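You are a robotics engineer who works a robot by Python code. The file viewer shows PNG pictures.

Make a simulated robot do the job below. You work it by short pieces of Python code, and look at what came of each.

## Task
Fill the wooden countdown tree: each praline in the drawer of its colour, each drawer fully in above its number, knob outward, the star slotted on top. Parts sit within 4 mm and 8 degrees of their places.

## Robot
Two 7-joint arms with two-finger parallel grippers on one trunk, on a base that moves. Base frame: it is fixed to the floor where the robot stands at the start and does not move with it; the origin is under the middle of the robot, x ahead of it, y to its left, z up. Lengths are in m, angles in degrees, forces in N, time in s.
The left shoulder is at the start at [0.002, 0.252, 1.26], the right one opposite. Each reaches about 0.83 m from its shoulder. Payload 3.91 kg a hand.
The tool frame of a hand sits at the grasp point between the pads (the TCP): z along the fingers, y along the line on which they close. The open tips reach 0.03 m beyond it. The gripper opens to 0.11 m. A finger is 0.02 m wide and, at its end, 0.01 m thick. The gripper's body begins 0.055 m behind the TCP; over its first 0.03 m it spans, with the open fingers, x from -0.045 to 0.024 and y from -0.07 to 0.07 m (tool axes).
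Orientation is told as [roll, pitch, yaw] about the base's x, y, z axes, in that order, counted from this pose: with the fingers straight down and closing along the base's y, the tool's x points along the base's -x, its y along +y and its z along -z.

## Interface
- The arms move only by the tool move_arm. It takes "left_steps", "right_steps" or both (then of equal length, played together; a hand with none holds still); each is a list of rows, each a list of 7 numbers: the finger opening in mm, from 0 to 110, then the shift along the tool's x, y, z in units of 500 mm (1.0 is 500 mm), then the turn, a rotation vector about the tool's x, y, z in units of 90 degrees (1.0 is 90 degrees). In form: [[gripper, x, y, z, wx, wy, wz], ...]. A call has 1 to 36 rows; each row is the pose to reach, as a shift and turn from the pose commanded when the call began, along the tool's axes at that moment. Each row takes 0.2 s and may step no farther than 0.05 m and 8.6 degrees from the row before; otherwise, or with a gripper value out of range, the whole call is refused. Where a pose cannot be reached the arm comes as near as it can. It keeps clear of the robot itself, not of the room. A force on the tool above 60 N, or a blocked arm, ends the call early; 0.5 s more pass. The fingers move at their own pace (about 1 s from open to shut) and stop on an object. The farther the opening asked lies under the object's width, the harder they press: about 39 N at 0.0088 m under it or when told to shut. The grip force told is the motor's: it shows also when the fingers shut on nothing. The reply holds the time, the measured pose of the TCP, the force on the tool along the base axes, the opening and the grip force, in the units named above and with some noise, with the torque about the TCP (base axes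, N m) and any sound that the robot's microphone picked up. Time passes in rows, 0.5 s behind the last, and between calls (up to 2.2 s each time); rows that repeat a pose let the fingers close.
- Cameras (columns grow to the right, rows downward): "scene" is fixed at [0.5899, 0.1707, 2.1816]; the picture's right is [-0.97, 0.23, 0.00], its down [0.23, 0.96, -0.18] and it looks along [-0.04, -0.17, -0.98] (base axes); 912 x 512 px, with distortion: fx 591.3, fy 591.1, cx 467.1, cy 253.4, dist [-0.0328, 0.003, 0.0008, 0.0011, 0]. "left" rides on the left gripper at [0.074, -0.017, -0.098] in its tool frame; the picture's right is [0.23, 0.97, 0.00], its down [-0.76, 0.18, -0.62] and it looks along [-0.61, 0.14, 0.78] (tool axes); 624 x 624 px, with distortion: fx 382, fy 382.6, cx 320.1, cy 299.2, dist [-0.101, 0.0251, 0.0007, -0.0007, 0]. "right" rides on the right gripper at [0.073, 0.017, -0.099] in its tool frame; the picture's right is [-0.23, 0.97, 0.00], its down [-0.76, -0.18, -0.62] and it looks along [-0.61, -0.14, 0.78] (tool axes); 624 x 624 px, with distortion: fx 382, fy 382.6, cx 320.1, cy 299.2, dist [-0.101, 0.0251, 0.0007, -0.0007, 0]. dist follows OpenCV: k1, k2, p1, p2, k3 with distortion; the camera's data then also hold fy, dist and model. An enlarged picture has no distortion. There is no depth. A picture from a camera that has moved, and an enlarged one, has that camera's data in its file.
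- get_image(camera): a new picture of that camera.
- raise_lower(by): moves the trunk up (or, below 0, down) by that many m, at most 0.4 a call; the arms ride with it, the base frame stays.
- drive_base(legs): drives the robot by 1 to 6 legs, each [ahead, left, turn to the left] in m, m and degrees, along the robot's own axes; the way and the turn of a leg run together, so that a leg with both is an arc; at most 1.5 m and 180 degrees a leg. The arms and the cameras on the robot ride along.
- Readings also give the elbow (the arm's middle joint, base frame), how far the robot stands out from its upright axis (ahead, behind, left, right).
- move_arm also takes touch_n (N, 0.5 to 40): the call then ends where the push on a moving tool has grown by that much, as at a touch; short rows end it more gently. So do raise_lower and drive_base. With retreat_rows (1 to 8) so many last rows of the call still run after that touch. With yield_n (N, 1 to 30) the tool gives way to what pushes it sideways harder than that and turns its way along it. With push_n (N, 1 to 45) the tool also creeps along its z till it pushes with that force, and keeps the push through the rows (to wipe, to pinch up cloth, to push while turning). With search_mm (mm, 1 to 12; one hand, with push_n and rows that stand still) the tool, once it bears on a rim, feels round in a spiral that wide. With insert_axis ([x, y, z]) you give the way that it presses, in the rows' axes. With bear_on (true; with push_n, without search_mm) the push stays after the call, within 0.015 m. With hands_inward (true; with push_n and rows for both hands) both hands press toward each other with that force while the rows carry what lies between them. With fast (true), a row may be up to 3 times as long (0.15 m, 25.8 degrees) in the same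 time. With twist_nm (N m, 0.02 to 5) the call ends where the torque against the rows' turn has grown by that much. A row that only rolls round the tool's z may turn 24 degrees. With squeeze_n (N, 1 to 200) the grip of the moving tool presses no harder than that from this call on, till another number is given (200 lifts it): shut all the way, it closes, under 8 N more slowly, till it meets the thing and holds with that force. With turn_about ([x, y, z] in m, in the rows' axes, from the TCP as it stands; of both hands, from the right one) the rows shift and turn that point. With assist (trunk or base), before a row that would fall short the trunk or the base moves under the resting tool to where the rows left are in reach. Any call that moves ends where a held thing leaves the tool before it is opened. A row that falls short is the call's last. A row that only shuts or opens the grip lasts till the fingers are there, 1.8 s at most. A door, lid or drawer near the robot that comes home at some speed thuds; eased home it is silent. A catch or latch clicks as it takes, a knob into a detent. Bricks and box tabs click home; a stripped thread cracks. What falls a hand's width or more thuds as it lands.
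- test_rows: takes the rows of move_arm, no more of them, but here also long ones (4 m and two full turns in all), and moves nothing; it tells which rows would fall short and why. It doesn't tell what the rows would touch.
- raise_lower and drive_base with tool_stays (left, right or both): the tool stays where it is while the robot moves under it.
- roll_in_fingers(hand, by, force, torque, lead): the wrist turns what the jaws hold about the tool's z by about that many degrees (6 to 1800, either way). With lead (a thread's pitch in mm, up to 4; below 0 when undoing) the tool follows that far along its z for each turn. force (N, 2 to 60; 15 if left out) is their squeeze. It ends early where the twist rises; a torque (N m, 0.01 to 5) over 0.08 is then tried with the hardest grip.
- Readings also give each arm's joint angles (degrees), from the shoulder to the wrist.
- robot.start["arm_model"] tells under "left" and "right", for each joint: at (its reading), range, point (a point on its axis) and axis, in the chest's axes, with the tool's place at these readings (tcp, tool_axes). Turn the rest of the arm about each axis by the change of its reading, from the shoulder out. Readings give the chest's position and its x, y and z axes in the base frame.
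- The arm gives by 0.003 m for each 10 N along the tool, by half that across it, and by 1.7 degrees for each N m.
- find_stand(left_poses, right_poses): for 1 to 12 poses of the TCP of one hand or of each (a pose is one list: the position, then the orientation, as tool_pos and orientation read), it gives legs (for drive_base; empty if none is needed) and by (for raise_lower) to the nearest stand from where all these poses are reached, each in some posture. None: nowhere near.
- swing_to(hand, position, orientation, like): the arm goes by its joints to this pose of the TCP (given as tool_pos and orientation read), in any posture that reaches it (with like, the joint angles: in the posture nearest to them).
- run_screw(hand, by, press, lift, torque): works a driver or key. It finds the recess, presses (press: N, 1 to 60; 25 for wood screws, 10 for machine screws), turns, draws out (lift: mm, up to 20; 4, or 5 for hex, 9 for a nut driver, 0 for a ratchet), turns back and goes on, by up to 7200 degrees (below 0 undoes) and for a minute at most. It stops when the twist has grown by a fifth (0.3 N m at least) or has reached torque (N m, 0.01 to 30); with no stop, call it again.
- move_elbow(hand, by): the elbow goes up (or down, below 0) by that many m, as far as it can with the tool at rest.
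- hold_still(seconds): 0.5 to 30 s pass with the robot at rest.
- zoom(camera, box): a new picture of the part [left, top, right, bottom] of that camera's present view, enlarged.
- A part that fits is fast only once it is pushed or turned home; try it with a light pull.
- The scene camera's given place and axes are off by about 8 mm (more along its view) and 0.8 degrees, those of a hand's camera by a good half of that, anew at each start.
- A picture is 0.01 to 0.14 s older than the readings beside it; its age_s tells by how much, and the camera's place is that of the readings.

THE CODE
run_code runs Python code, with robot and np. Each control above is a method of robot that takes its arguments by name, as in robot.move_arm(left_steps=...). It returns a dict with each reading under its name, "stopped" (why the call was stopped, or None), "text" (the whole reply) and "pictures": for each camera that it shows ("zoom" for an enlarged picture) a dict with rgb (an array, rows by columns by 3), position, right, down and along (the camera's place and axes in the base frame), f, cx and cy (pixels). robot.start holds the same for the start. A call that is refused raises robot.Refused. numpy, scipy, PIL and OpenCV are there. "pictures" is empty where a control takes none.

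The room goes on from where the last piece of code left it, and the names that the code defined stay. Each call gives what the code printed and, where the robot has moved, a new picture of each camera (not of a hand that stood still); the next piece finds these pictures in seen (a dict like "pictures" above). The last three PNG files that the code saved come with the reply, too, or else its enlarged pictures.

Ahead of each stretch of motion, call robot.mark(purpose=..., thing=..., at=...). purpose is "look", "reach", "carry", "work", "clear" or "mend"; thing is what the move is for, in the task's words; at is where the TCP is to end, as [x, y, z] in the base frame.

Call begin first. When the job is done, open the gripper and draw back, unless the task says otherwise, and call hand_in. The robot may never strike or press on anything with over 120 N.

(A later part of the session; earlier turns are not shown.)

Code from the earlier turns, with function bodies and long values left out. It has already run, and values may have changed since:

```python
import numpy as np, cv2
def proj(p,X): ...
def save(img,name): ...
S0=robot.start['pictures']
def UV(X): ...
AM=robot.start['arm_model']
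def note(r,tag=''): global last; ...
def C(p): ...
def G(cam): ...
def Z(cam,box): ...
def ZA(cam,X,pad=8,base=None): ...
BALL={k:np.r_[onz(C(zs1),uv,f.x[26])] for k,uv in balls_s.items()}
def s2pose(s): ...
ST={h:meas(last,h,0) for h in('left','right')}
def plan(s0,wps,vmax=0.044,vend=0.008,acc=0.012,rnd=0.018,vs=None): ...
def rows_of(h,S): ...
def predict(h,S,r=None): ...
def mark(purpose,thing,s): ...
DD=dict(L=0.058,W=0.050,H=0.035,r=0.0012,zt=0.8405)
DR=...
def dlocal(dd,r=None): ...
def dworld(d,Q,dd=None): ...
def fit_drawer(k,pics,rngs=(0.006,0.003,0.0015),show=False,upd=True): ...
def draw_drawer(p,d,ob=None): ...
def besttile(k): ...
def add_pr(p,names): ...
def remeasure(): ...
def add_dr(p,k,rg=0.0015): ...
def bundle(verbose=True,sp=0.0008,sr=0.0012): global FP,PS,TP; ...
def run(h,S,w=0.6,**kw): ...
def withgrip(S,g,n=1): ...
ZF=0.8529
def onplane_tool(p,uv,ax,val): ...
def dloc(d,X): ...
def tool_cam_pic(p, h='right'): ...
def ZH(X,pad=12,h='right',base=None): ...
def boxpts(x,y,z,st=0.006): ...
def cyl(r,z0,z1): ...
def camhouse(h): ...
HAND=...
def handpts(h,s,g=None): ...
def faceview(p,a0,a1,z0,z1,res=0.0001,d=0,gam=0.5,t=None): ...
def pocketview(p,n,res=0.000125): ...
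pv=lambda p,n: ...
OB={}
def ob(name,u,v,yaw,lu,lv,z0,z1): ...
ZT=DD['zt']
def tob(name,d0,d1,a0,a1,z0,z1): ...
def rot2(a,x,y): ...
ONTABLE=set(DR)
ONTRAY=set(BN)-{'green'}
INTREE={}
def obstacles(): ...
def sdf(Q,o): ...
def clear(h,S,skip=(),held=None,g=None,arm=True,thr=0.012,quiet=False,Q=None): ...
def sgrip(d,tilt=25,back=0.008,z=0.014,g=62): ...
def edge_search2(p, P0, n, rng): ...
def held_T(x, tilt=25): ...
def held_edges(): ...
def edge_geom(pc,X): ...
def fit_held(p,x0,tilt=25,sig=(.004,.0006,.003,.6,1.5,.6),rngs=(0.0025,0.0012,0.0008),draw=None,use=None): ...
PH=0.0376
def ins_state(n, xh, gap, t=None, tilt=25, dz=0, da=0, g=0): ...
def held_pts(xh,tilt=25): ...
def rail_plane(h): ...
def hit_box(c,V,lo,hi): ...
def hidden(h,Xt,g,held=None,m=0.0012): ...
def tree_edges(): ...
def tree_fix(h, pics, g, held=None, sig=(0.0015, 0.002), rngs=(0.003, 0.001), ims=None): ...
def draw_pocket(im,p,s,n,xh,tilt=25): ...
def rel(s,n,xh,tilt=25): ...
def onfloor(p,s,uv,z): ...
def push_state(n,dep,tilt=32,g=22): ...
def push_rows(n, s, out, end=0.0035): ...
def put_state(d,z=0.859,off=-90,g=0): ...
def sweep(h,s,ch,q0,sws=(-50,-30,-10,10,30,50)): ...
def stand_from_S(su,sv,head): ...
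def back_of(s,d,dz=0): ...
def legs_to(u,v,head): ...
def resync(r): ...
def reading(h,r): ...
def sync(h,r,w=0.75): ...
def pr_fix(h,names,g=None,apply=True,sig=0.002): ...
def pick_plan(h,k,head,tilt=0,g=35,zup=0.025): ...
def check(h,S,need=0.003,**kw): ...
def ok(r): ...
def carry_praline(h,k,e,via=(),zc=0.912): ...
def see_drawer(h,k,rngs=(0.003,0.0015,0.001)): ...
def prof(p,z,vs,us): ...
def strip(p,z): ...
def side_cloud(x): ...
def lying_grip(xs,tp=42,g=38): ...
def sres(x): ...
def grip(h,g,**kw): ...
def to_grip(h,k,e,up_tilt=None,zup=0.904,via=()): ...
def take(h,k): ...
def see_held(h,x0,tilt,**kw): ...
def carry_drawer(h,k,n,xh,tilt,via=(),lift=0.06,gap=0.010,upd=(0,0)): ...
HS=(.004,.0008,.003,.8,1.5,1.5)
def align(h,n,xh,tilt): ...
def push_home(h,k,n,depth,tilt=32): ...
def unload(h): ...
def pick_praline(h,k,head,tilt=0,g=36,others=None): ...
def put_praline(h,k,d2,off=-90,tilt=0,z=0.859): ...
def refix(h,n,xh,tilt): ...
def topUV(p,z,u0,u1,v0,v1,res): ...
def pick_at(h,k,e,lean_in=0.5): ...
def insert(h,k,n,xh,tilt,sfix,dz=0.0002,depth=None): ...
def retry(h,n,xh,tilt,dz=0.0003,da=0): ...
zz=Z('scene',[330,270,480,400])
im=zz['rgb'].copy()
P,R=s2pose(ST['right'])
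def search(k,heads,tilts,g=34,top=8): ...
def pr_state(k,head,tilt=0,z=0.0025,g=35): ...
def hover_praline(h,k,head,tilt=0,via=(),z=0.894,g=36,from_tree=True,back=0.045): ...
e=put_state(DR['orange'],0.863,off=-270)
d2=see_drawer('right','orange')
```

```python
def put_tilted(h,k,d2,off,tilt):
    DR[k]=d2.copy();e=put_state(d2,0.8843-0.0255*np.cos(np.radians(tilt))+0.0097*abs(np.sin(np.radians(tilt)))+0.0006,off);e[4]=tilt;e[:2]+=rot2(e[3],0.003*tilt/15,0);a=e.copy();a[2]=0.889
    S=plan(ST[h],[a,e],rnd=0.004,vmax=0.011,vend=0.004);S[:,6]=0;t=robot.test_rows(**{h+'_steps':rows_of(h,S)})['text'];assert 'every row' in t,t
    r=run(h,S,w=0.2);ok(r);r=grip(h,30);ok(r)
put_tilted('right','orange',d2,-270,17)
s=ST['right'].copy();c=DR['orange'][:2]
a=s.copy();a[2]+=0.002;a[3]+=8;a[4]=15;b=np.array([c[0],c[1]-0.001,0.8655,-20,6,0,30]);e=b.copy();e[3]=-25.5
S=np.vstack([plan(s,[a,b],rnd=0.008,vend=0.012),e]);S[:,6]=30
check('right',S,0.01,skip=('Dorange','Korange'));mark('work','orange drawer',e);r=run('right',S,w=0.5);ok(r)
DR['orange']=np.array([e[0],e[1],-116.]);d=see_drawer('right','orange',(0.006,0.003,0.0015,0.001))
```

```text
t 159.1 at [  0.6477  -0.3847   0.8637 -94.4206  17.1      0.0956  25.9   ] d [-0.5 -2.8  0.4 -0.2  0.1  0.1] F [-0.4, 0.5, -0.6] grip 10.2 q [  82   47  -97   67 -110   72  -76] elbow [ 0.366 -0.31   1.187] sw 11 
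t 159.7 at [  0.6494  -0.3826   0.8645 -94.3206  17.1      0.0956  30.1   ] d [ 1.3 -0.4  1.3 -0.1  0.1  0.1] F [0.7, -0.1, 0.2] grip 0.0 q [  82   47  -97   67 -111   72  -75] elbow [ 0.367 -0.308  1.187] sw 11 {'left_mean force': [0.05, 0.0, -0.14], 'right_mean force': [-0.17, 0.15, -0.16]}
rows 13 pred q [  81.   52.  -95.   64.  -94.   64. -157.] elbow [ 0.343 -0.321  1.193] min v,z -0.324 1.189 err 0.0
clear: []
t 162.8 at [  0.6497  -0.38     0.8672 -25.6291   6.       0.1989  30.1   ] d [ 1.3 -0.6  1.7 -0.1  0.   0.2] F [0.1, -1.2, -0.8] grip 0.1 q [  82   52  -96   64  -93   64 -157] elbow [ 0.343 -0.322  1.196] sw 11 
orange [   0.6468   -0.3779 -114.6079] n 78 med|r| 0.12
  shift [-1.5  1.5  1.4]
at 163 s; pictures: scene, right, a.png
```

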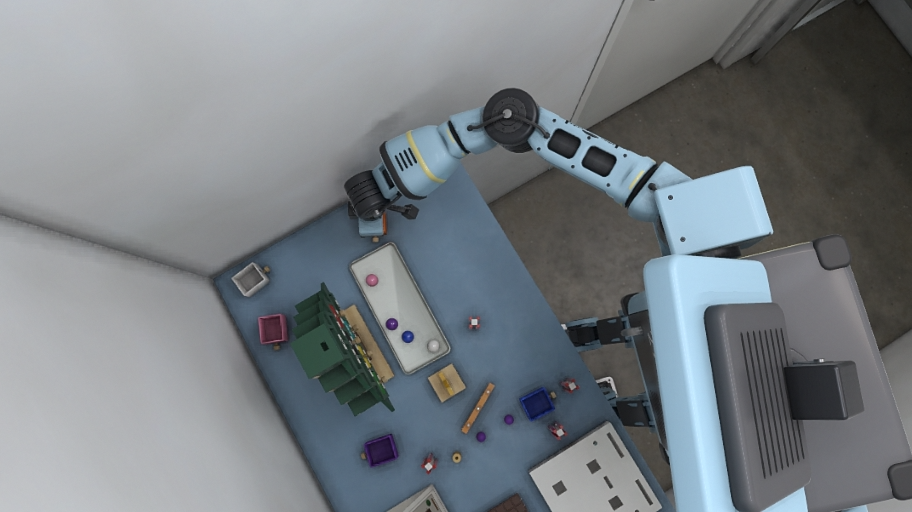

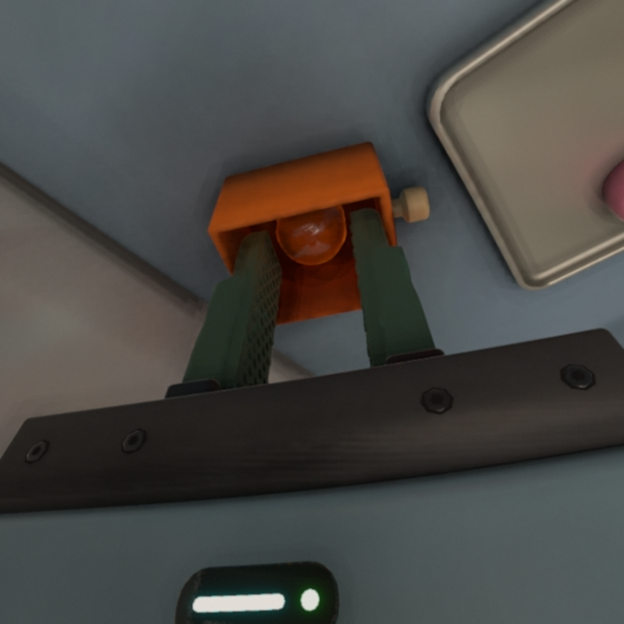

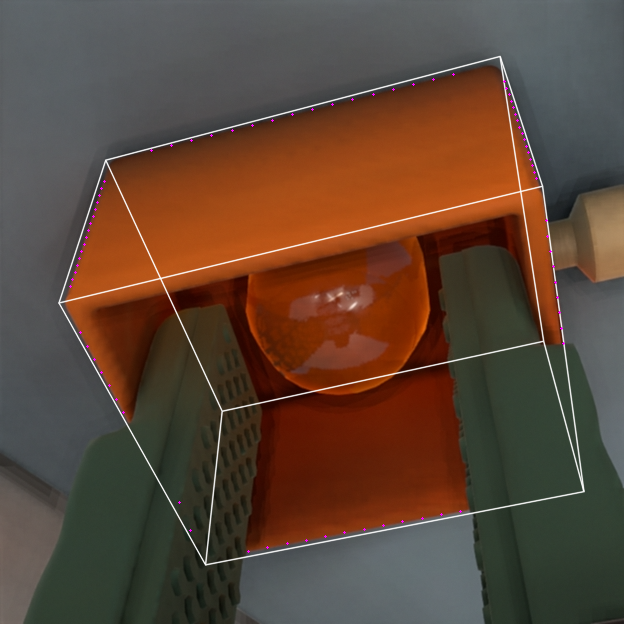

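```python
DR['orange']=d.copy();ob('rimR',0.689,-0.3185,-0.8,0.114,0.005,ZT,0.8582)
TILT=27;e=sgrip(d,TILT,back=0.0085,z=0.015);to_grip('right','orange',e,up_tilt=8);take('right','orange')
xh0,im=see_held('right',[0.008,0,0.015,0,0,0],TILT,sig=HS);save(im[::-1,::-1],'a.png')
```

```text
rows 17 pred q [  82.   37.  -99.   60. -115.   83.  -53.] elbow [ 0.412 -0.273  1.177] min v,z -0.333 1.177 err 0.0
clear: [('fing-Dorange', 6.0, 16), ('fing-table', 10.5, 16)]
18 4 every row is in reach
t 166.8 at [   0.6534   -0.3591    0.8622 -114.8871   27.2003   -0.2668   61.7   ] d [-1.9  0.2 -0.9 -0.3  0.2 -0.3] F [0.1, 0.7, 0.0] grip 0.1 q [  80   37  -97   60 -116   84  -52] elbow [ 0.41  -0.274  1.169] sw 9 
t 167.9 at [   0.6533   -0.359     0.8623 -114.7408   27.0001   -0.1782   49.2   ] d [-0.8 -0.   0.6  0.  -0.1 -0. ] F [0.1, 0.2, 0.1] grip 19.6 q [  80   38  -96   60 -116   84  -53] elbow [ 0.41  -0.276  1.175] sw 8 {'left_mean force': [-0.18, 0.13, -0.08], 'right_mean force': [0.02, -0.14, -0.02]}
held [ 6.88  0.18 12.63  0.11  0.29  0.52] edges [(22, -0.01, 0.01), (14, 0.03, 0.03), (14, 0.03, 0.03), (14, -0.0, 0.02), (8, -0.05, 0.05), (8, -0.08, 0.18)]
at 168 s; pictures: scene, right, a.png
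```

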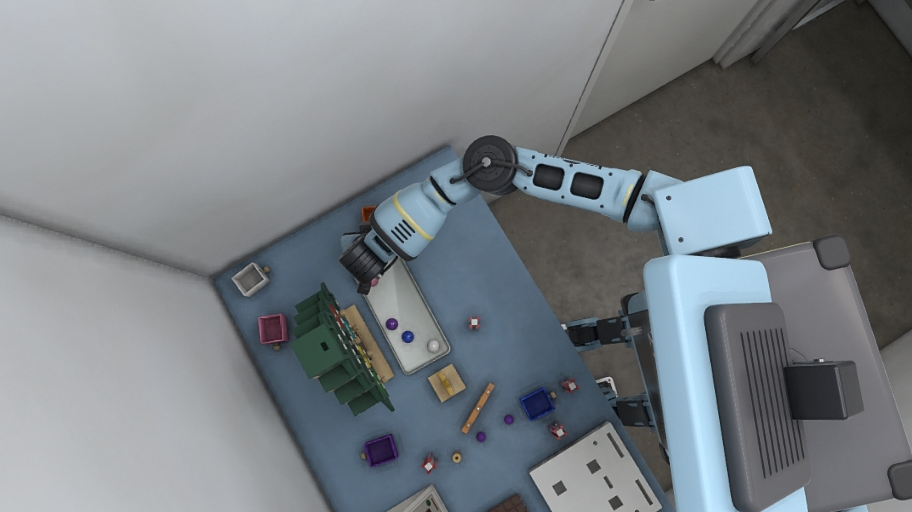

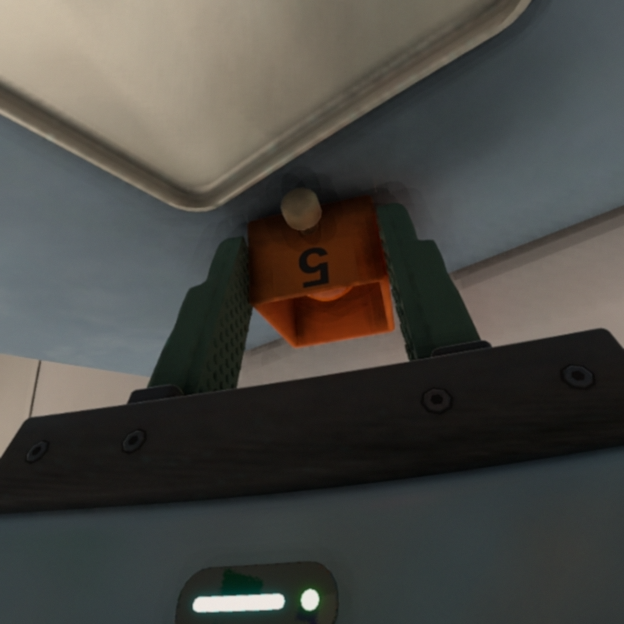

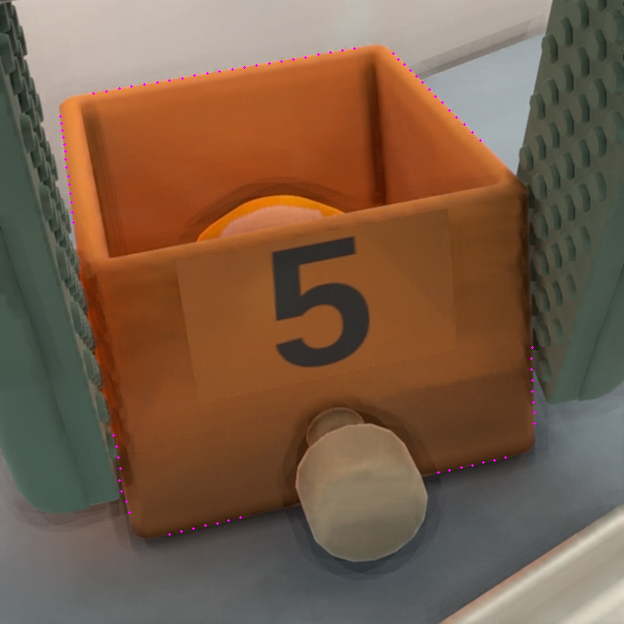

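```python
import inspect
print(OB, ONTABLE, ONTRAY, INTREE, DR, BALL)
p=G('scene');save(p['rgb'],'sc.png')
```

```text
{'table': (array([0.72  , 0.13  , 0.8241]), np.float64(0.010471975511965976), array([0.3175, 0.59  , 0.0241])), 'wallR': (array([ 0.6  , -0.515,  1.25 ]), np.float64(0.010471975511965976), array([1.  , 0.05, 1.25])), 'wallB': (array([1.087, 0.   , 1.25 ]), np.float64(0.010471975511965976), array([0.05, 1.5 , 1.25])), 'cane3': (array([ 0.5664, -0.0685,  0.8881]), np.float64(-0.4886921905584123), array([0.012 , 0.012 , 0.0399])), 'cane1': (array([0.4577, 0.1428, 0.8881]), np.float64(0.0), array([0.012 , 0.012 , 0.0399])), 'cane2': (array([0.527 , 0.2088, 0.8881]), np.float64(0.08726646259971647), array([0.012 , 0.012 , 0.0399])), 'cane4': (array([0.7874, 0.1348, 0.8881]), np.float64(0.2617993877991494), array([0.012 , 0.012 , 0.0399])), 'stand': (array([0.679 , 0.011 , 0.8591]), np.float64(0.017453292519943295), array([0.03  , 0.03  , 0.0109])), 'star': (array([0.679 , 0.0115, 0.8821]), np.float64(0.017453292519943295), array([0.0055, 0.029 , 0.0339])), 'bar': (array([0.649 , 0.098 , 0.8616]), np.float64(0.4886921905584123), array([0.059 , 0.0075, 0.0134])), 'house': (array([0.53  , 0.37  , 0.8601]), np.float64(0.0), array([0.1   , 0.105 , 0.0119])), 'gum1': (array([0.6   , 0.148 , 0.8591]), np.float64(0.0), array([0.0105, 0.0105, 0.0109])), 'gum2': (array([0.672 , 0.148 , 0.8591]), np.float64(0.0), array([0.0105, 0.0105, 0.0109])), 'bead': (array([0.737 , 0.159 , 0.8616]), np.float64(0.0), array([0.01  , 0.01  , 0.0134])), 'row0': (array([ 0.8281, -0.1465,  0.9666]), np.float64(0.016319555243758332), array([0.036 , 0.1225, 0.0383])), 'wing00': (array([ 0.7977, -0.147 ,  0.9385]), np.float64(0.016319555243758332), array([0.0055, 0.1565, 0.0072])), 'wing01':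 (array([ 0.7977, -0.147 ,  0.953 ]), np.float64(0.016319555243758332), array([0.0055, 0.148 , 0.0073])), 'wing02': (array([ 0.7977, -0.147 ,  0.9675]), np.float64(0.016319555243758332), array([0.0055, 0.1395, 0.0072])), 'wing03': (array([ 0.7977, -0.147 ,  0.982 ]), np.float64(0.016319555243758332), array([0.0055, 0.131 , 0.0073])), 'row1': (array([ 0.8281, -0.1465,  1.0238]), np.float64(0.016319555243758332), array([0.036 , 0.0929, 0.0383])), 'wing10': (array([ 0.7977, -0.147 ,  0.9957]), np.float64(0.016319555243758332), array([0.0055, 0.1269, 0.0073])), 'wing11': (array([ 0.7977, -0.147 ,  1.0102]), np.float64(0.016319555243758332), array([0.0055, 0.1184, 0.0072])), 'wing12': (array([ 0.7977, -0.147 ,  1.0247]), np.float64(0.016319555243758332), array([0.0055, 0.1099, 0.0072])), 'wing13': (array([ 0.7977, -0.147 ,  1.0392]), np.float64(0.016319555243758332), array([0.0055, 0.1014, 0.0072])), 'row2': (array([ 0.8281, -0.1465,  1.081 ]), np.float64(0.016319555243758332), array([0.036 , 0.0632, 0.0383])), 'wing20': (array([ 0.7977, -0.147 ,  1.0529]), np.float64(0.016319555243758332), array([0.0055, 0.0972, 0.0072])), 'wing21': (array([ 0.7977, -0.147 ,  1.0674]), np.float64(0.016319555243758332), array([0.0055, 0.0887, 0.0072])), 'wing22': (array([ 0.7977, -0.147 ,  1.0819]), np.float64(0.016319555243758332), array([0.0055, 0.0802, 0.0073])), 'wing23': (array([ 0.7977, -0.147 ,  1.0964]), np.float64(0.016319555243758332), array([0.0055, 0.0717, 0.0072])), 'row3': (array([ 0.8281, -0.1465,  1.1382]), np.float64(0.016319555243758332), array([0.036 , 0.0336, 0.0383])), 'wing30': (array([ 0.7977, -0.147 ,  1.1101]), np.float64(0.016319555243758332), array([0.0055, 0.0676, 0.0072])), 'wing31': (array([ 0.7977, -0.147 ,  1.1246]), np.float64(0.016319555243758332), array([0.0055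, 0.0591, 0.0072])), 'wing32': (array([ 0.7977, -0.147 ,  1.1391]), np.float64(0.016319555243758332), array([0.0055, 0.0506, 0.0073])), 'wing33': (array([ 0.7977, -0.147 ,  1.1536]), np.float64(0.016319555243758332), array([0.0055, 0.0421, 0.0072])), 'foot': (array([ 0.8271, -0.1465,  0.8571]), np.float64(0.016319555243758332), array([0.065 , 0.09  , 0.0089])), 'trunk': (array([ 0.8271, -0.1465,  0.8891]), np.float64(0.016319555243758332), array([0.035 , 0.037 , 0.0409])), 'rimF': (array([ 0.6345, -0.181 ,  0.8532]), np.float64(-0.013962634015954637), array([0.002 , 0.1395, 0.005 ])), 'rimB': (array([ 0.7465, -0.182 ,  0.8532]), np.float64(-0.013962634015954637), array([0.002 , 0.1395, 0.005 ])), 'rimR': (array([ 0.689 , -0.3185,  0.8532]), np.float64(-0.013962634015954637), array([0.057 , 0.0025, 0.005 ])), 'rimL': (array([ 0.692 , -0.0445,  0.8532]), np.float64(-0.013962634015954637), array([0.057, 0.002, 0.005])), 'startip': (array([0.679 , 0.012 , 0.8906]), np.float64(0.017453292519943295), array([0.0055, 0.007 , 0.0424]))} {'pink', 'purple', 'blue', 'white'} {'pink', 'purple', 'blue', 'white'} {'green': 7, 'teal': 10, 'black': 9, 'red': 1, 'yellow': 2} {'pink': array([   0.956 ,   -0.2789, -110.1144]), 'white': array([ 0.9506, -0.402 ,  8.7169]), 'purple': array([  0.8708,   0.0645, 168.6998]), 'orange': array([   0.6468,   -0.3779, -114.6079]), 'red': array([ 0.5801, -0.292 , -6.022 ]), 'yellow': array([ 0.4891, -0.2968, -6.7457]), 'black': array([ 0.4817, -0.2206,  1.1952]), 'green': array([ 0.5794, -0.1488, -2.3227]), 'teal': array([   0.465 ,   -0.1126, -117.0345]), 'blue': array([ 0.5347,  0.1449, -3.5985])} {'red': array([ 0.71  , -0.0572,  0.8629]), 'pink': array([ 0.7609, -0.0465,  0.8629]), 'black': array([0.681 , 0.003 , 0.8629]), 'orange': array([0.7407,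 0.0182, 0.8629]), 'green': array([0.6894, 0.0435, 0.8629]), 'purple': array([0.7372, 0.0587, 0.8629]), 'teal': array([0.6747, 0.078 , 0.8629]), 'blue': array([0.7089, 0.0931, 0.8629]), 'white': array([0.659 , 0.125 , 0.8629]), 'yellow': array([0.7082, 0.1361, 0.8629])}
at 168 s; pictures: sc.png
```

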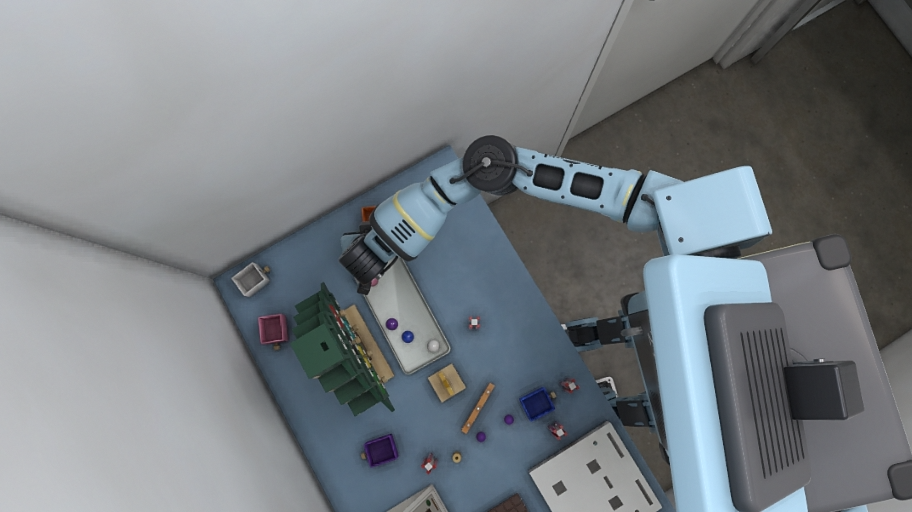

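```python
h='right';s=ST[h].copy();xh=xh0;n=5
e=ins_state(n,xh,0.007,tilt=TILT);mid=ins_state(n,xh,0.05,tilt=TILT);mid[2]+=0.003
print(s.round(4),e.round(4),mid.round(4),last['right_joint angles'])
up=s.copy();up[2]+=0.055
via=[np.array([0.665,-0.315,0.945,-75,27,0,0])]
for v in ([],via):
    S=plan(s,[up,*v,mid,e],rnd=0.025,vend=0.006,acc=0.008);S[:,6]=0
    print(clear(h,S,held=held_pts(xh,TILT),g=49.3,skip=('table',),thr=0.03))
S2=np.vstack([S,plan(e,[ins_state(n,xh,-0.036,tilt=TILT),push_state(n,0,33)])]);Q=predict(h,S2);print(Q[::3].round(0))
print(AM['right']['range'])
```

```text
[   0.654    -0.3588    0.8615 -114.7332   27.0965   -0.1489    0.    ] [ 0.7363 -0.2371  0.9613  0.414  27.2942 -0.1023  0.    ] [ 0.6933 -0.2378  0.9643  0.414  27.2942 -0.1023  0.    ] [80.3, 37.5, -96.5, 60.3, -116.4, 84.3, -52.6]
rows 20 pred q [  93.   52. -101.   91. -106.   50. -152.] elbow [ 0.35  -0.324  1.237] min v,z -0.34 1.18 err 0.0
clear: [('held-row0', 6.3, 19), ('held-wing01', 6.3, 19), ('held-wing02', 6.3, 19), ('held-wing03', 6.3, 19), ('held-row1', 6.3, 19), ('held-wing00', 6.9, 19), ('held-wing10', 7.3, 19), ('held-rimR', 15.7, 0), ('held-wing11', 19.3, 19), ('fing-rimF', 21.8, 0), ('fing-rimR', 22.3, 0), ('held-rimF', 22.7, 0)]
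0.006256886357044668
rows 20 pred q [  93.   52. -101.   91. -106.   51. -152.] elbow [ 0.35  -0.324  1.236] min v,z -0.34 1.18 err 0.0
clear: [('held-row0', 6.3, 19), ('held-wing01', 6.3, 19), ('held-wing02', 6.3, 19), ('held-wing03', 6.3, 19), ('held-row1', 6.3, 19), ('held-wing00', 6.9, 19), ('held-wing10', 7.3, 19), ('held-rimR', 15.7, 0), ('held-wing11', 19.3, 19), ('fing-rimF', 21.8, 0), ('fing-rimR', 22.4, 0), ('held-rimF', 22.7, 0)]
0.006256886357044668
rows 24 pred q [  91.   47. -100.   82. -107.   44. -154.] elbow [ 0.376 -0.309  1.226] min v,z -0.34 1.18 err 0.0
[[  82.   38.  -96.   62. -116.   86.  -53.]
 [  87.   44.  -97.   75. -118.   88.  -58.]
 [  89.   49.  -99.   89. -122.   83.  -71.]
 [  91.   53. -100.   98. -124.   74.  -88.]
 [  92.   57. -101.  102. -123.   64. -109.]
 [  93.   59. -102.  102. -115.   54. -135.]
 [  93.   54. -101.   93. -107.   51. -151.]
 [  92.   46. -100.   82. -103.   50. -156.]]
[[-66.0, 170.0], [-23.0, 147.0], [-147.0, 147.0], [2.0, 144.0], [-164.0, 164.0], [-115.0, 115.0], [-172.0, 172.0]]
at 168 s; pictures: none, as the robot has not moved
```

```python
carry_drawer('right','orange',5,xh0,TILT,lift=0.055,gap=0.007)
xh,sfix=align('right',5,xh0,TILT)
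```

```text
rows 20 pred q [  93.   52. -101.   91. -106.   50. -152.] elbow [ 0.35  -0.324  1.237] min v,z -0.34 1.18 err 0.0
clear: [('held-row0', 6.3, 19), ('held-wing01', 6.3, 19), ('held-wing02', 6.3, 19), ('held-wing03', 6.3, 19), ('held-row1', 6.3, 19), ('held-wing00', 6.9, 19), ('held-wing10', 7.3, 19)]
t 172.3 at [ 0.7377 -0.2381  0.9646  0.4037 27.6    -0.0886 49.2   ] d [ 1.5 -1.   3.3 -0.   0.3  0. ] F [0.5, 0.7, -0.5] grip 18.9 q [  94   52 -102   91 -106   51 -151] elbow [ 0.348 -0.326  1.238] sw 9 
held [ 7.46  0.28 12.17 -0.13  0.14  0.48] edges [(22, -0.02, 0.05), (14, 0.09, 0.04), (14, 0.07, 0.02), (14, 0.01, 0.02), (8, -0.19, 0.06), (8, -0.21, 0.08)]
tree fix mm [ 0.08 -0.85  0.7 ] deg [-0.01 -0.07  0.07] sd [0.2  0.07 0.17] labels [1, 2, 4, 7, 9, 10] n 160 med|r| 0.033 worst edge 0.08
rear end rel. pocket (depth,left,up; roll,pitch,yaw) [-6.7  -0.9   2.76 -0.24 -0.4   0.  ] vs reading [-0.4 -0.8 -1.8]
at 172 s; pictures: scene, right, a.png
```

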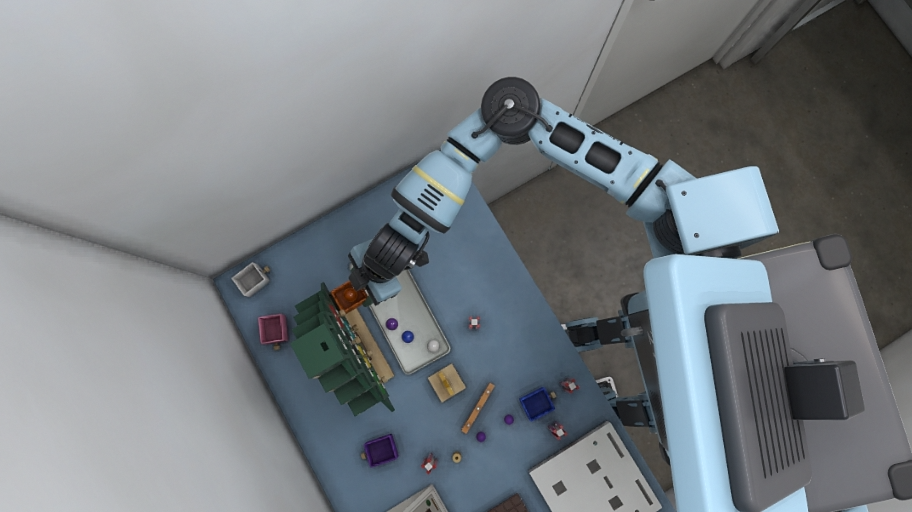

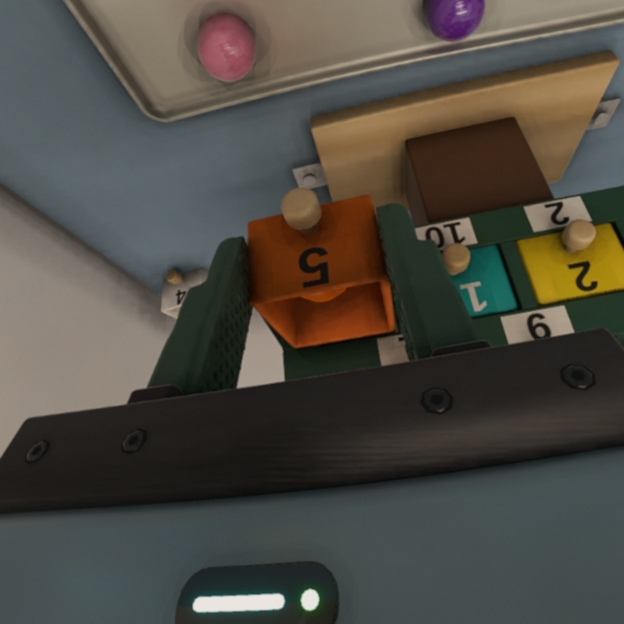

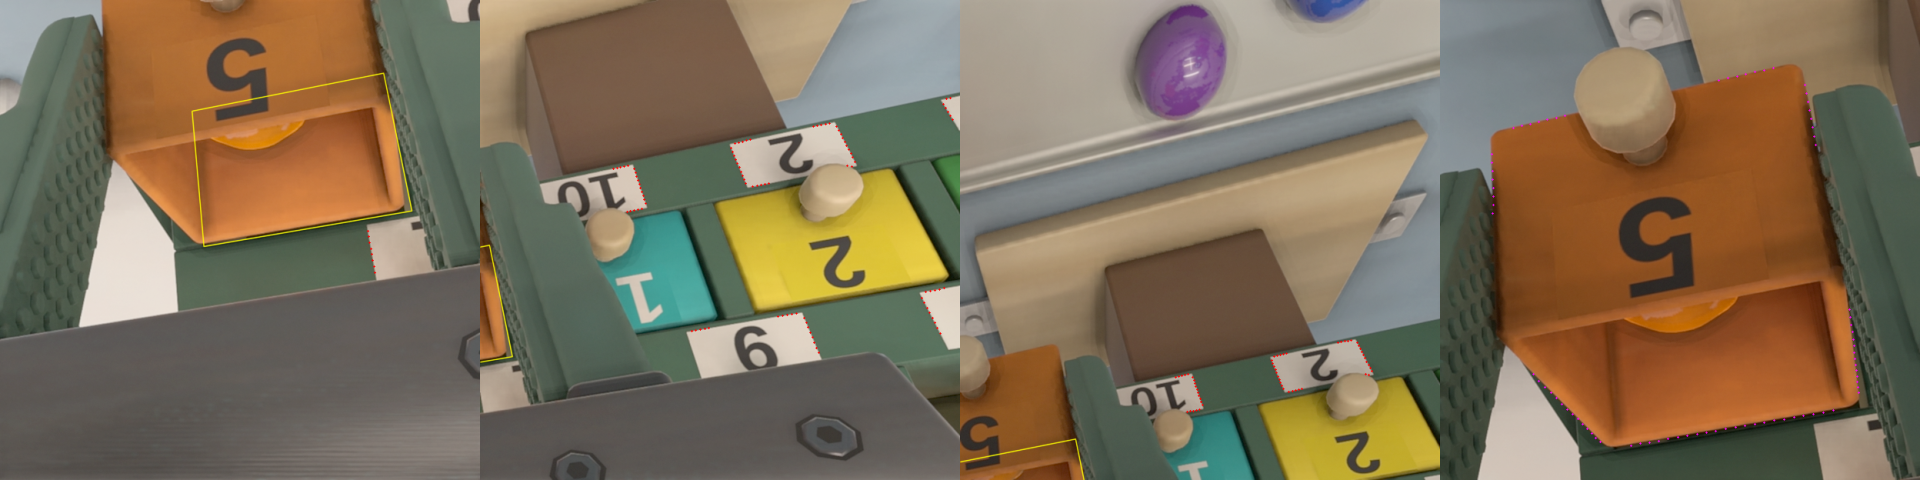

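```python
dep=insert('right','orange',5,xh,TILT,sfix)
```

```text
clear: [('fing-row0', 3.2, 0), ('fing-wing02', 3.2, 0), ('fing-wing01', 6.0, 0), ('fing-TKred', 6.1, 0)]
STOPPED [ 0.7443 -0.2366  0.9604  0.3262 27.1773  0.1058  0.    ] time_s: 173.5
left_tool_pos: [0.6787, 0.5828, 1.283]
left_orientation: [0.0, 0.0, 0.0]
left_ft_force: [-0.1, 0.1, -0.8]
left_ft_torque: [0.0, 0.0, 0.0]
left_grip_width: 0.1101
left_grasp_force: 0.0
left_joint angles: [120.3, 43.9, -87.8, 81.7, -75.6, 110.0, -139.2]
left_elbow: [0.4419, 0.7468, 1.3599]
right_tool_pos: [0.7684, -0.0155, 0.9887]
right_orientation: [0.1, -27.2, 17.1]
right_ft_force: [0.2, -0.4, 0.1]
right_ft_torque: [-0.01, 0.04, -0.03]
right_grip_width: 0.0492
right_grasp_force: 19.0
right_joint angles: [93.1, 50.6, -101.2, 88.9, -104.9, 50.6, -152.6]
right_elbow: [0.4338, -0.2029, 1.2332]
right joints allow a turn about the tool's z of: [330.0, -20.0]
trunk travel left (down, up): [-0.512, 0.002]
robot x, y, heading: [0.1973, 0.2837, 0.1]
stands out: [0.601, 0.28, 0.53, 0.563]
chest position: [0.1822, 0.2877, 1.2621]
chest axes: [[0.9917, -0.0009, -0.1284], [0.0009, 1.0, 0.0], [0.1284, -0.0001, 0.9917]]
stopped in row 3 (right hand): the force on the tool changed by as much as was asked; the commanded pose now lies on the row's line, as far along as the tool got
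tree fix mm [-0.49 -1.25 -0.16] deg [ 0.08 -0.02  0.11] sd [0.2  0.06 0.12] labels [1, 2, 4, 9, 10] n 168 med|r| 0.027 worst edge 0.11
rel [-0.04 -0.76 -0.63  0.06 -0.06 -0.02]
Traceback (most recent call last):
  File "code101", line 1, in <module>
    dep=insert('right','orange',5,xh,TILT,sfix)
  File "code87", line 6, in insert
    r=run(h,S,w=0,touch_n=7);dep=refix(h,n,xh,tilt);assert dep>0.032;return dep
                                                           ^^^^^^^^^
AssertionError
at 174 s; pictures: scene, right, 442_zoom.png, 443_zoom.png, 444_zoom.png
```

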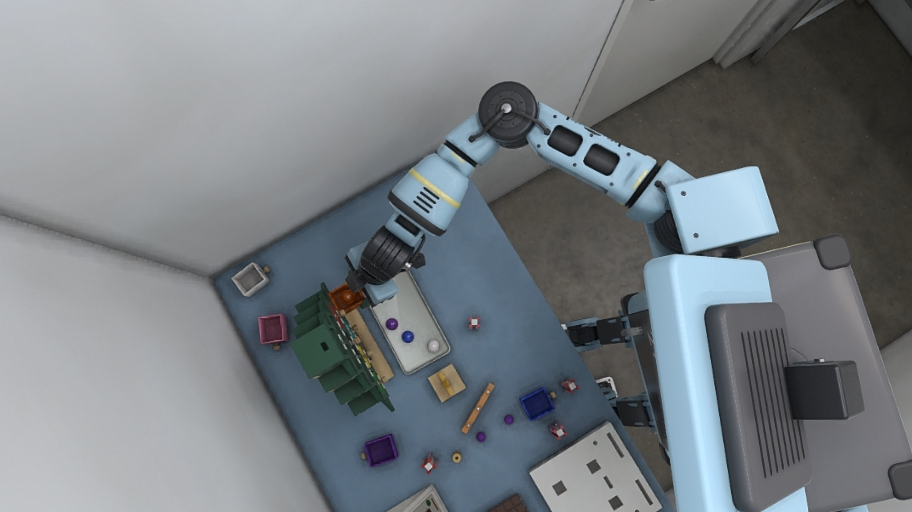

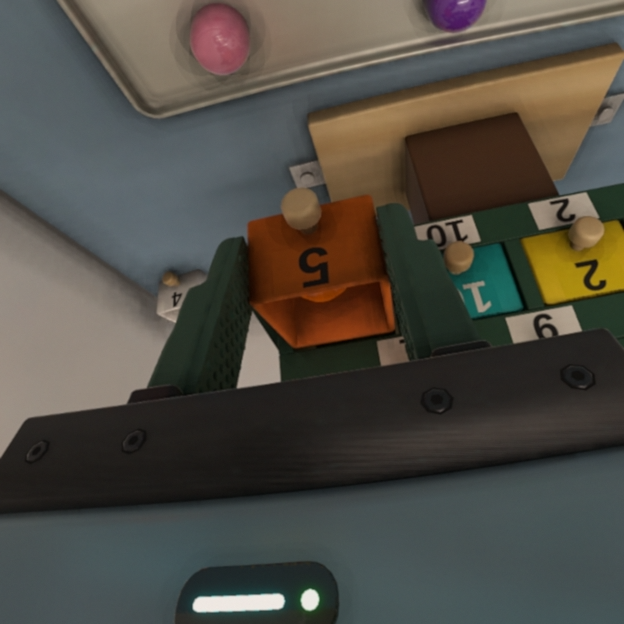

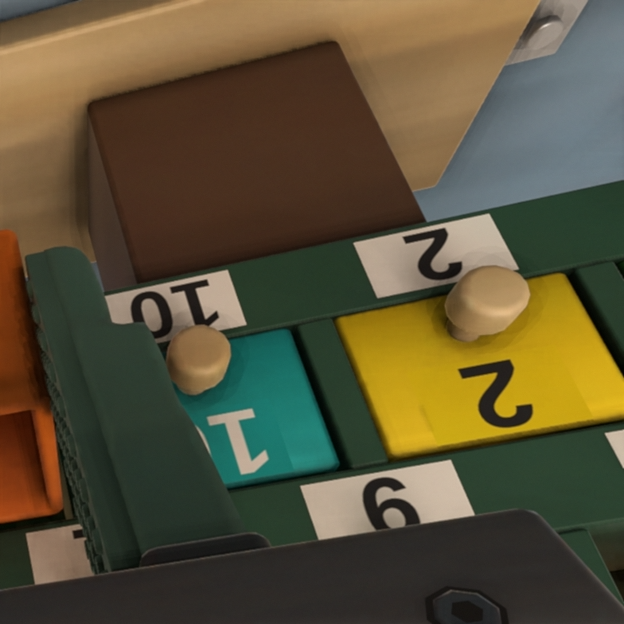

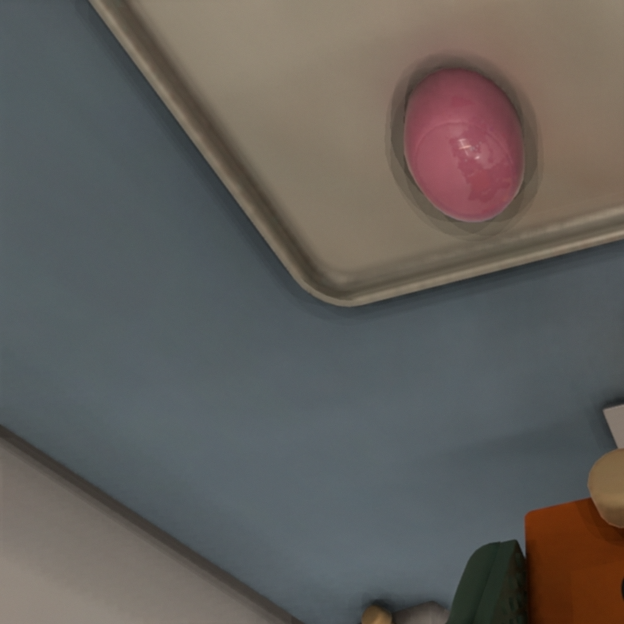

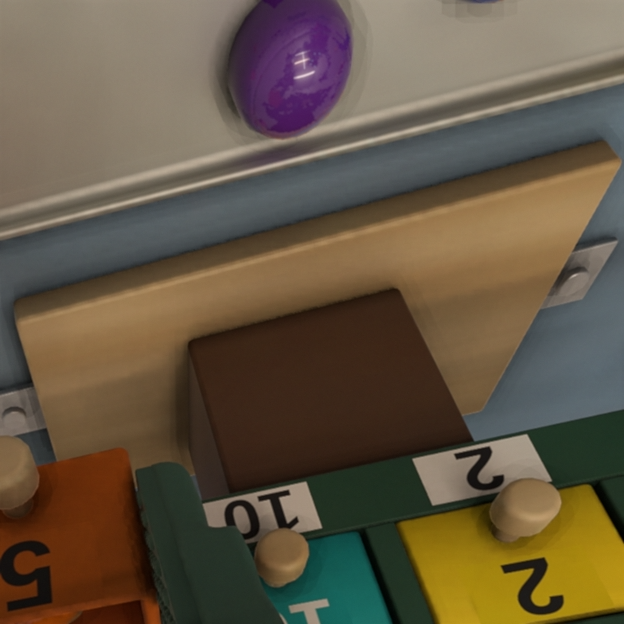

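```python
xh,im=see_held('right',xh,TILT,sig=HS)
print(rel(ST['right'],5,xh,TILT),PH,DD)
dep=retry('right',5,xh,TILT,dz=0.0004,da=0.0003)
```

```text
held [ 7.57  0.27 12.11 -0.19  0.24  0.24] edges [(22, -0.01, 0.09), (14, 0.09, 0.03), (14, 0.07, 0.03), (14, 0.02, 0.01), (8, -0.2, 0.07), (8, -0.24, 0.08)]
[-0.13 -0.97 -0.65 -0.    0.04 -0.25] 0.0376 {'L': 0.057913772714089415, 'W': 0.0495860821878198, 'H': 0.036347713749348774, 'r': 0.0013, 'zt': 0.8481183342648362}
t 175.8 at [ 0.7816 -0.2356  0.9636  0.7956 27.1     0.089  49.2   ] d [ 0.4  0.5  2.7  0.1 -0.1 -0.1] F [-0.3, 0.2, -0.4] grip 19.3 q [  92   44 -100   79 -101   51 -158] elbow [ 0.387 -0.305  1.231] sw 8 
tree fix mm [-0.56  0.08  1.08] deg [-0.09  0.13  0.2 ] sd [0.11 0.04 0.06] labels [1, 2, 9, 10] n 246 med|r| 0.037 worst edge 0.11
rel [36.64  0.58  1.03 -0.09  0.13  0.2 ]
at 176 s; pictures: scene, right, 451_zoom.png, 452_zoom.png, 453_zoom.png
```

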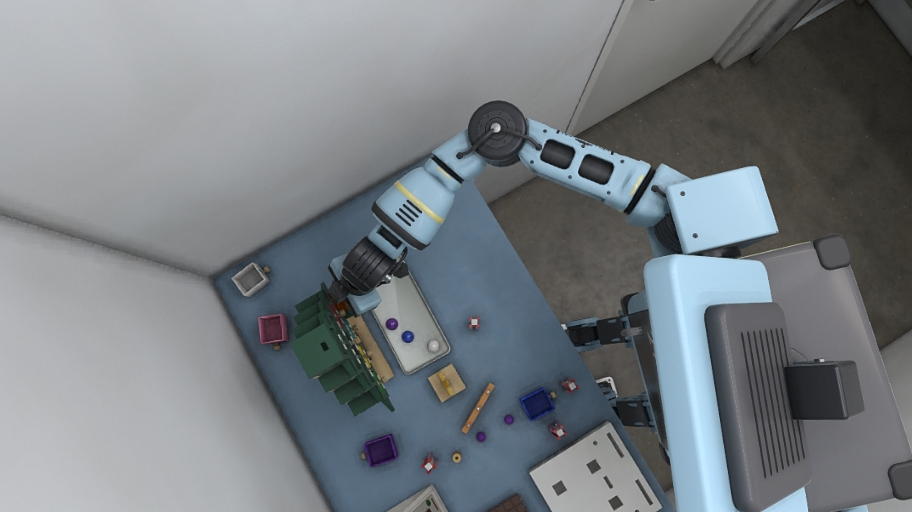

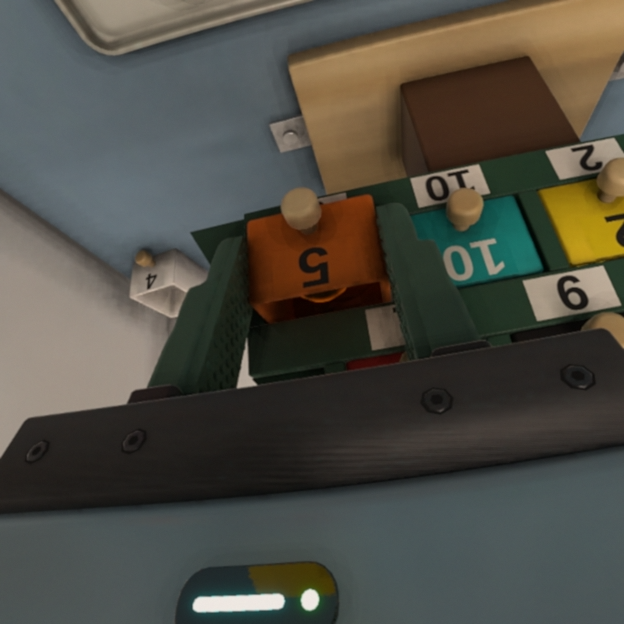

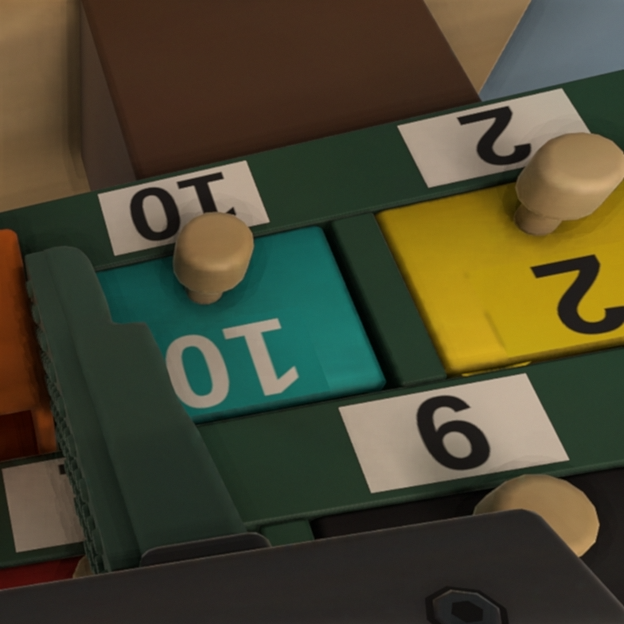

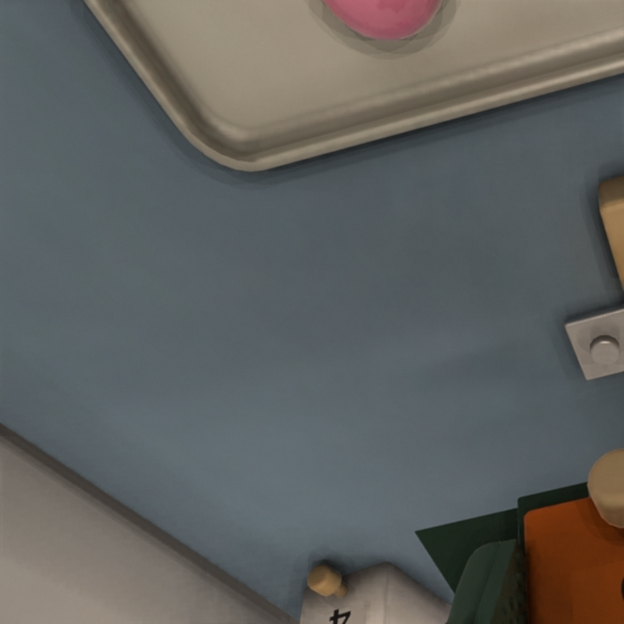

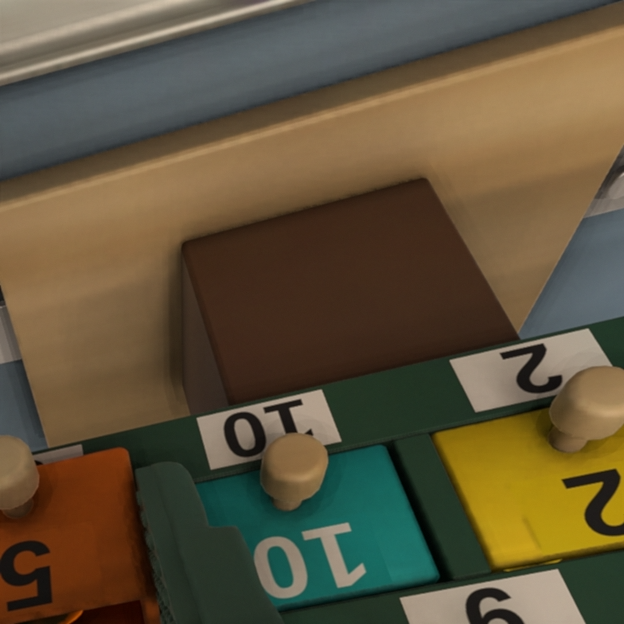

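```python
push_home('right','orange',5,dep,tilt=33)
print(last['right_joint angles'])
```

```text
t 177.3 at [ 0.7602 -0.2356  0.9622  0.7595 33.2002  0.1674 56.6   ] d [ 0.3  0.9  1.1 -0.2  0.2  0.2] F [-0.1, 0.2, -0.3] grip 0.0 q [  91   51 -100   89 -110   45 -150] elbow [ 0.356 -0.321  1.23 ] sw 9 
tree fix mm [-0.91 -0.28 -0.19] deg [0.03 0.03 0.01] sd [0.07 0.04 0.06] labels [1, 2, 5, 9, 10] n 293 med|r| 0.046 worst edge 0.11
t 181.3 stopped in row 10 (right hand): the force on the tool changed by as much as was asked; the commanded pose now lies on the row's line, as far along as the tool got F [-0.2, 1.0, 0.0] corner depth -0.21
[90.7, 46.6, -99.4, 82.5, -107.3, 44.6, -153.5]
at 181 s; pictures: scene, right, a.png
```

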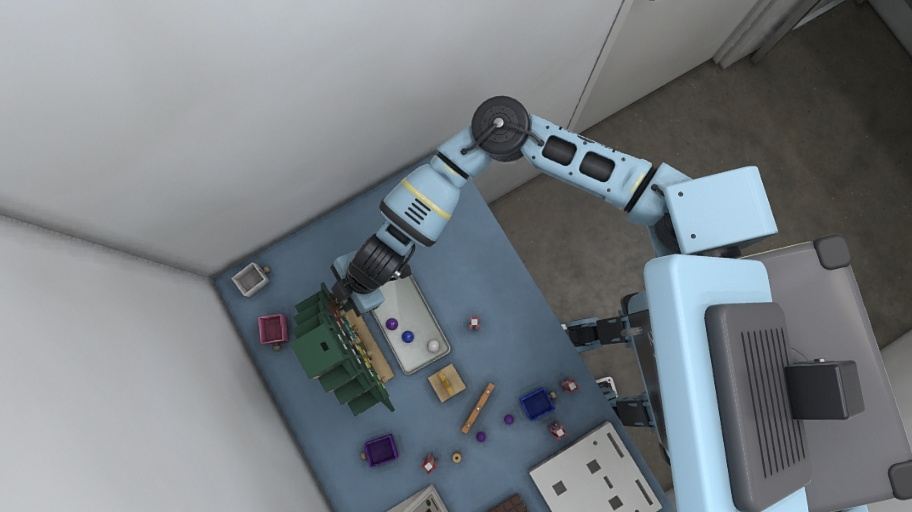

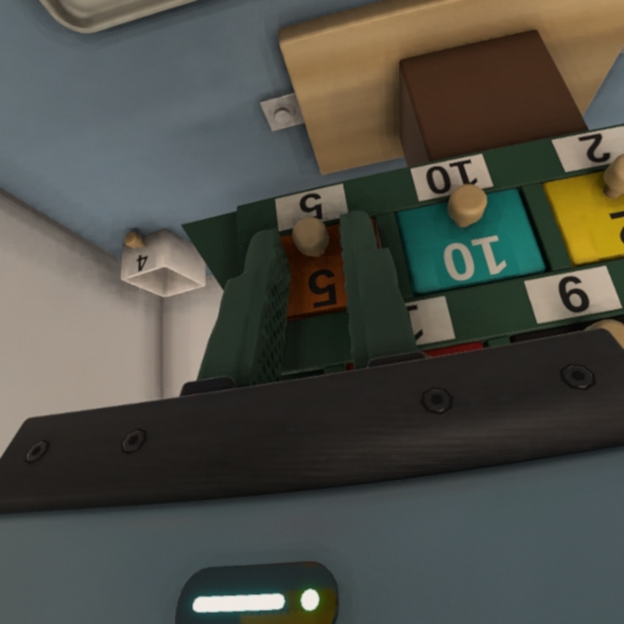

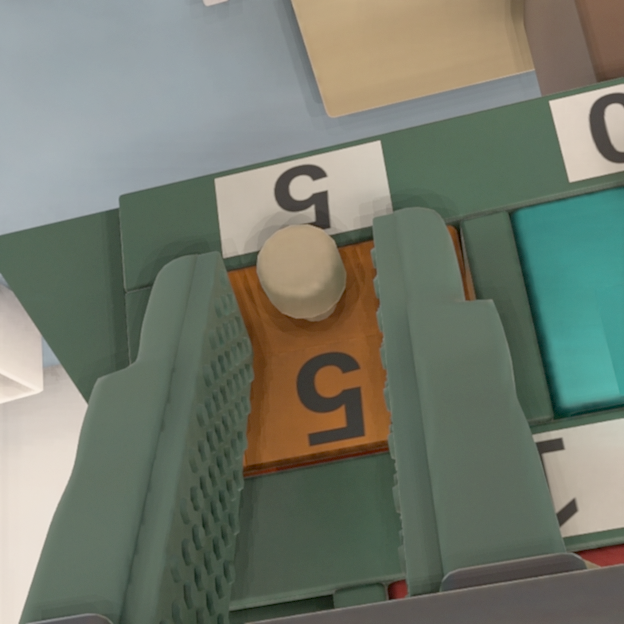

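```python
base=G('scene');ims=[]
for k in ['blue','purple','pink','white']:
    p=ZA('scene',dworld(DR[k],dlocal(DD,0)),10,base);old=DR[k].copy();d,o=fit_drawer(k,[p],upd=False);print(((d-old)*[1e3,1e3,1]).round(1));ims.append(cv2.resize(draw_drawer(p,d,o[0][1]),(800,450)))
save(np.vstack([np.hstack(ims[:2]),np.hstack(ims[2:])]),'a.png')
search('blue',range(-100,10,10),[0,10,20])
print(ST['right'].round(4))
```

```text
blue [ 0.5346  0.1447 -3.7555] n 72 med|r| 0.21
[-0.1 -0.2 -0.2]
purple [  0.8679   0.0644 168.6848] n 72 med|r| 0.13
[-2.9 -0.1 -0. ]
pink [   0.9523   -0.2756 -110.4172] n 71 med|r| 0.19
[-3.8  3.2 -0.3]
white [ 0.947  -0.3979  8.6776] n 72 med|r| 0.07
[-3.5  4.1 -0. ]
blue [(17.5, -40, 20), (15.9, -40, 10), (15.1, -50, 20), (15.0, -40, 0), (14.8, -30, 20), (13.6, -50, 10), (13.4, -30, 10), (12.9, -50, 0)]
[ 0.7853 -0.2357  0.9599  0.8877 33.0119  0.1037 22.    ]
at 181 s; pictures: a.png
```

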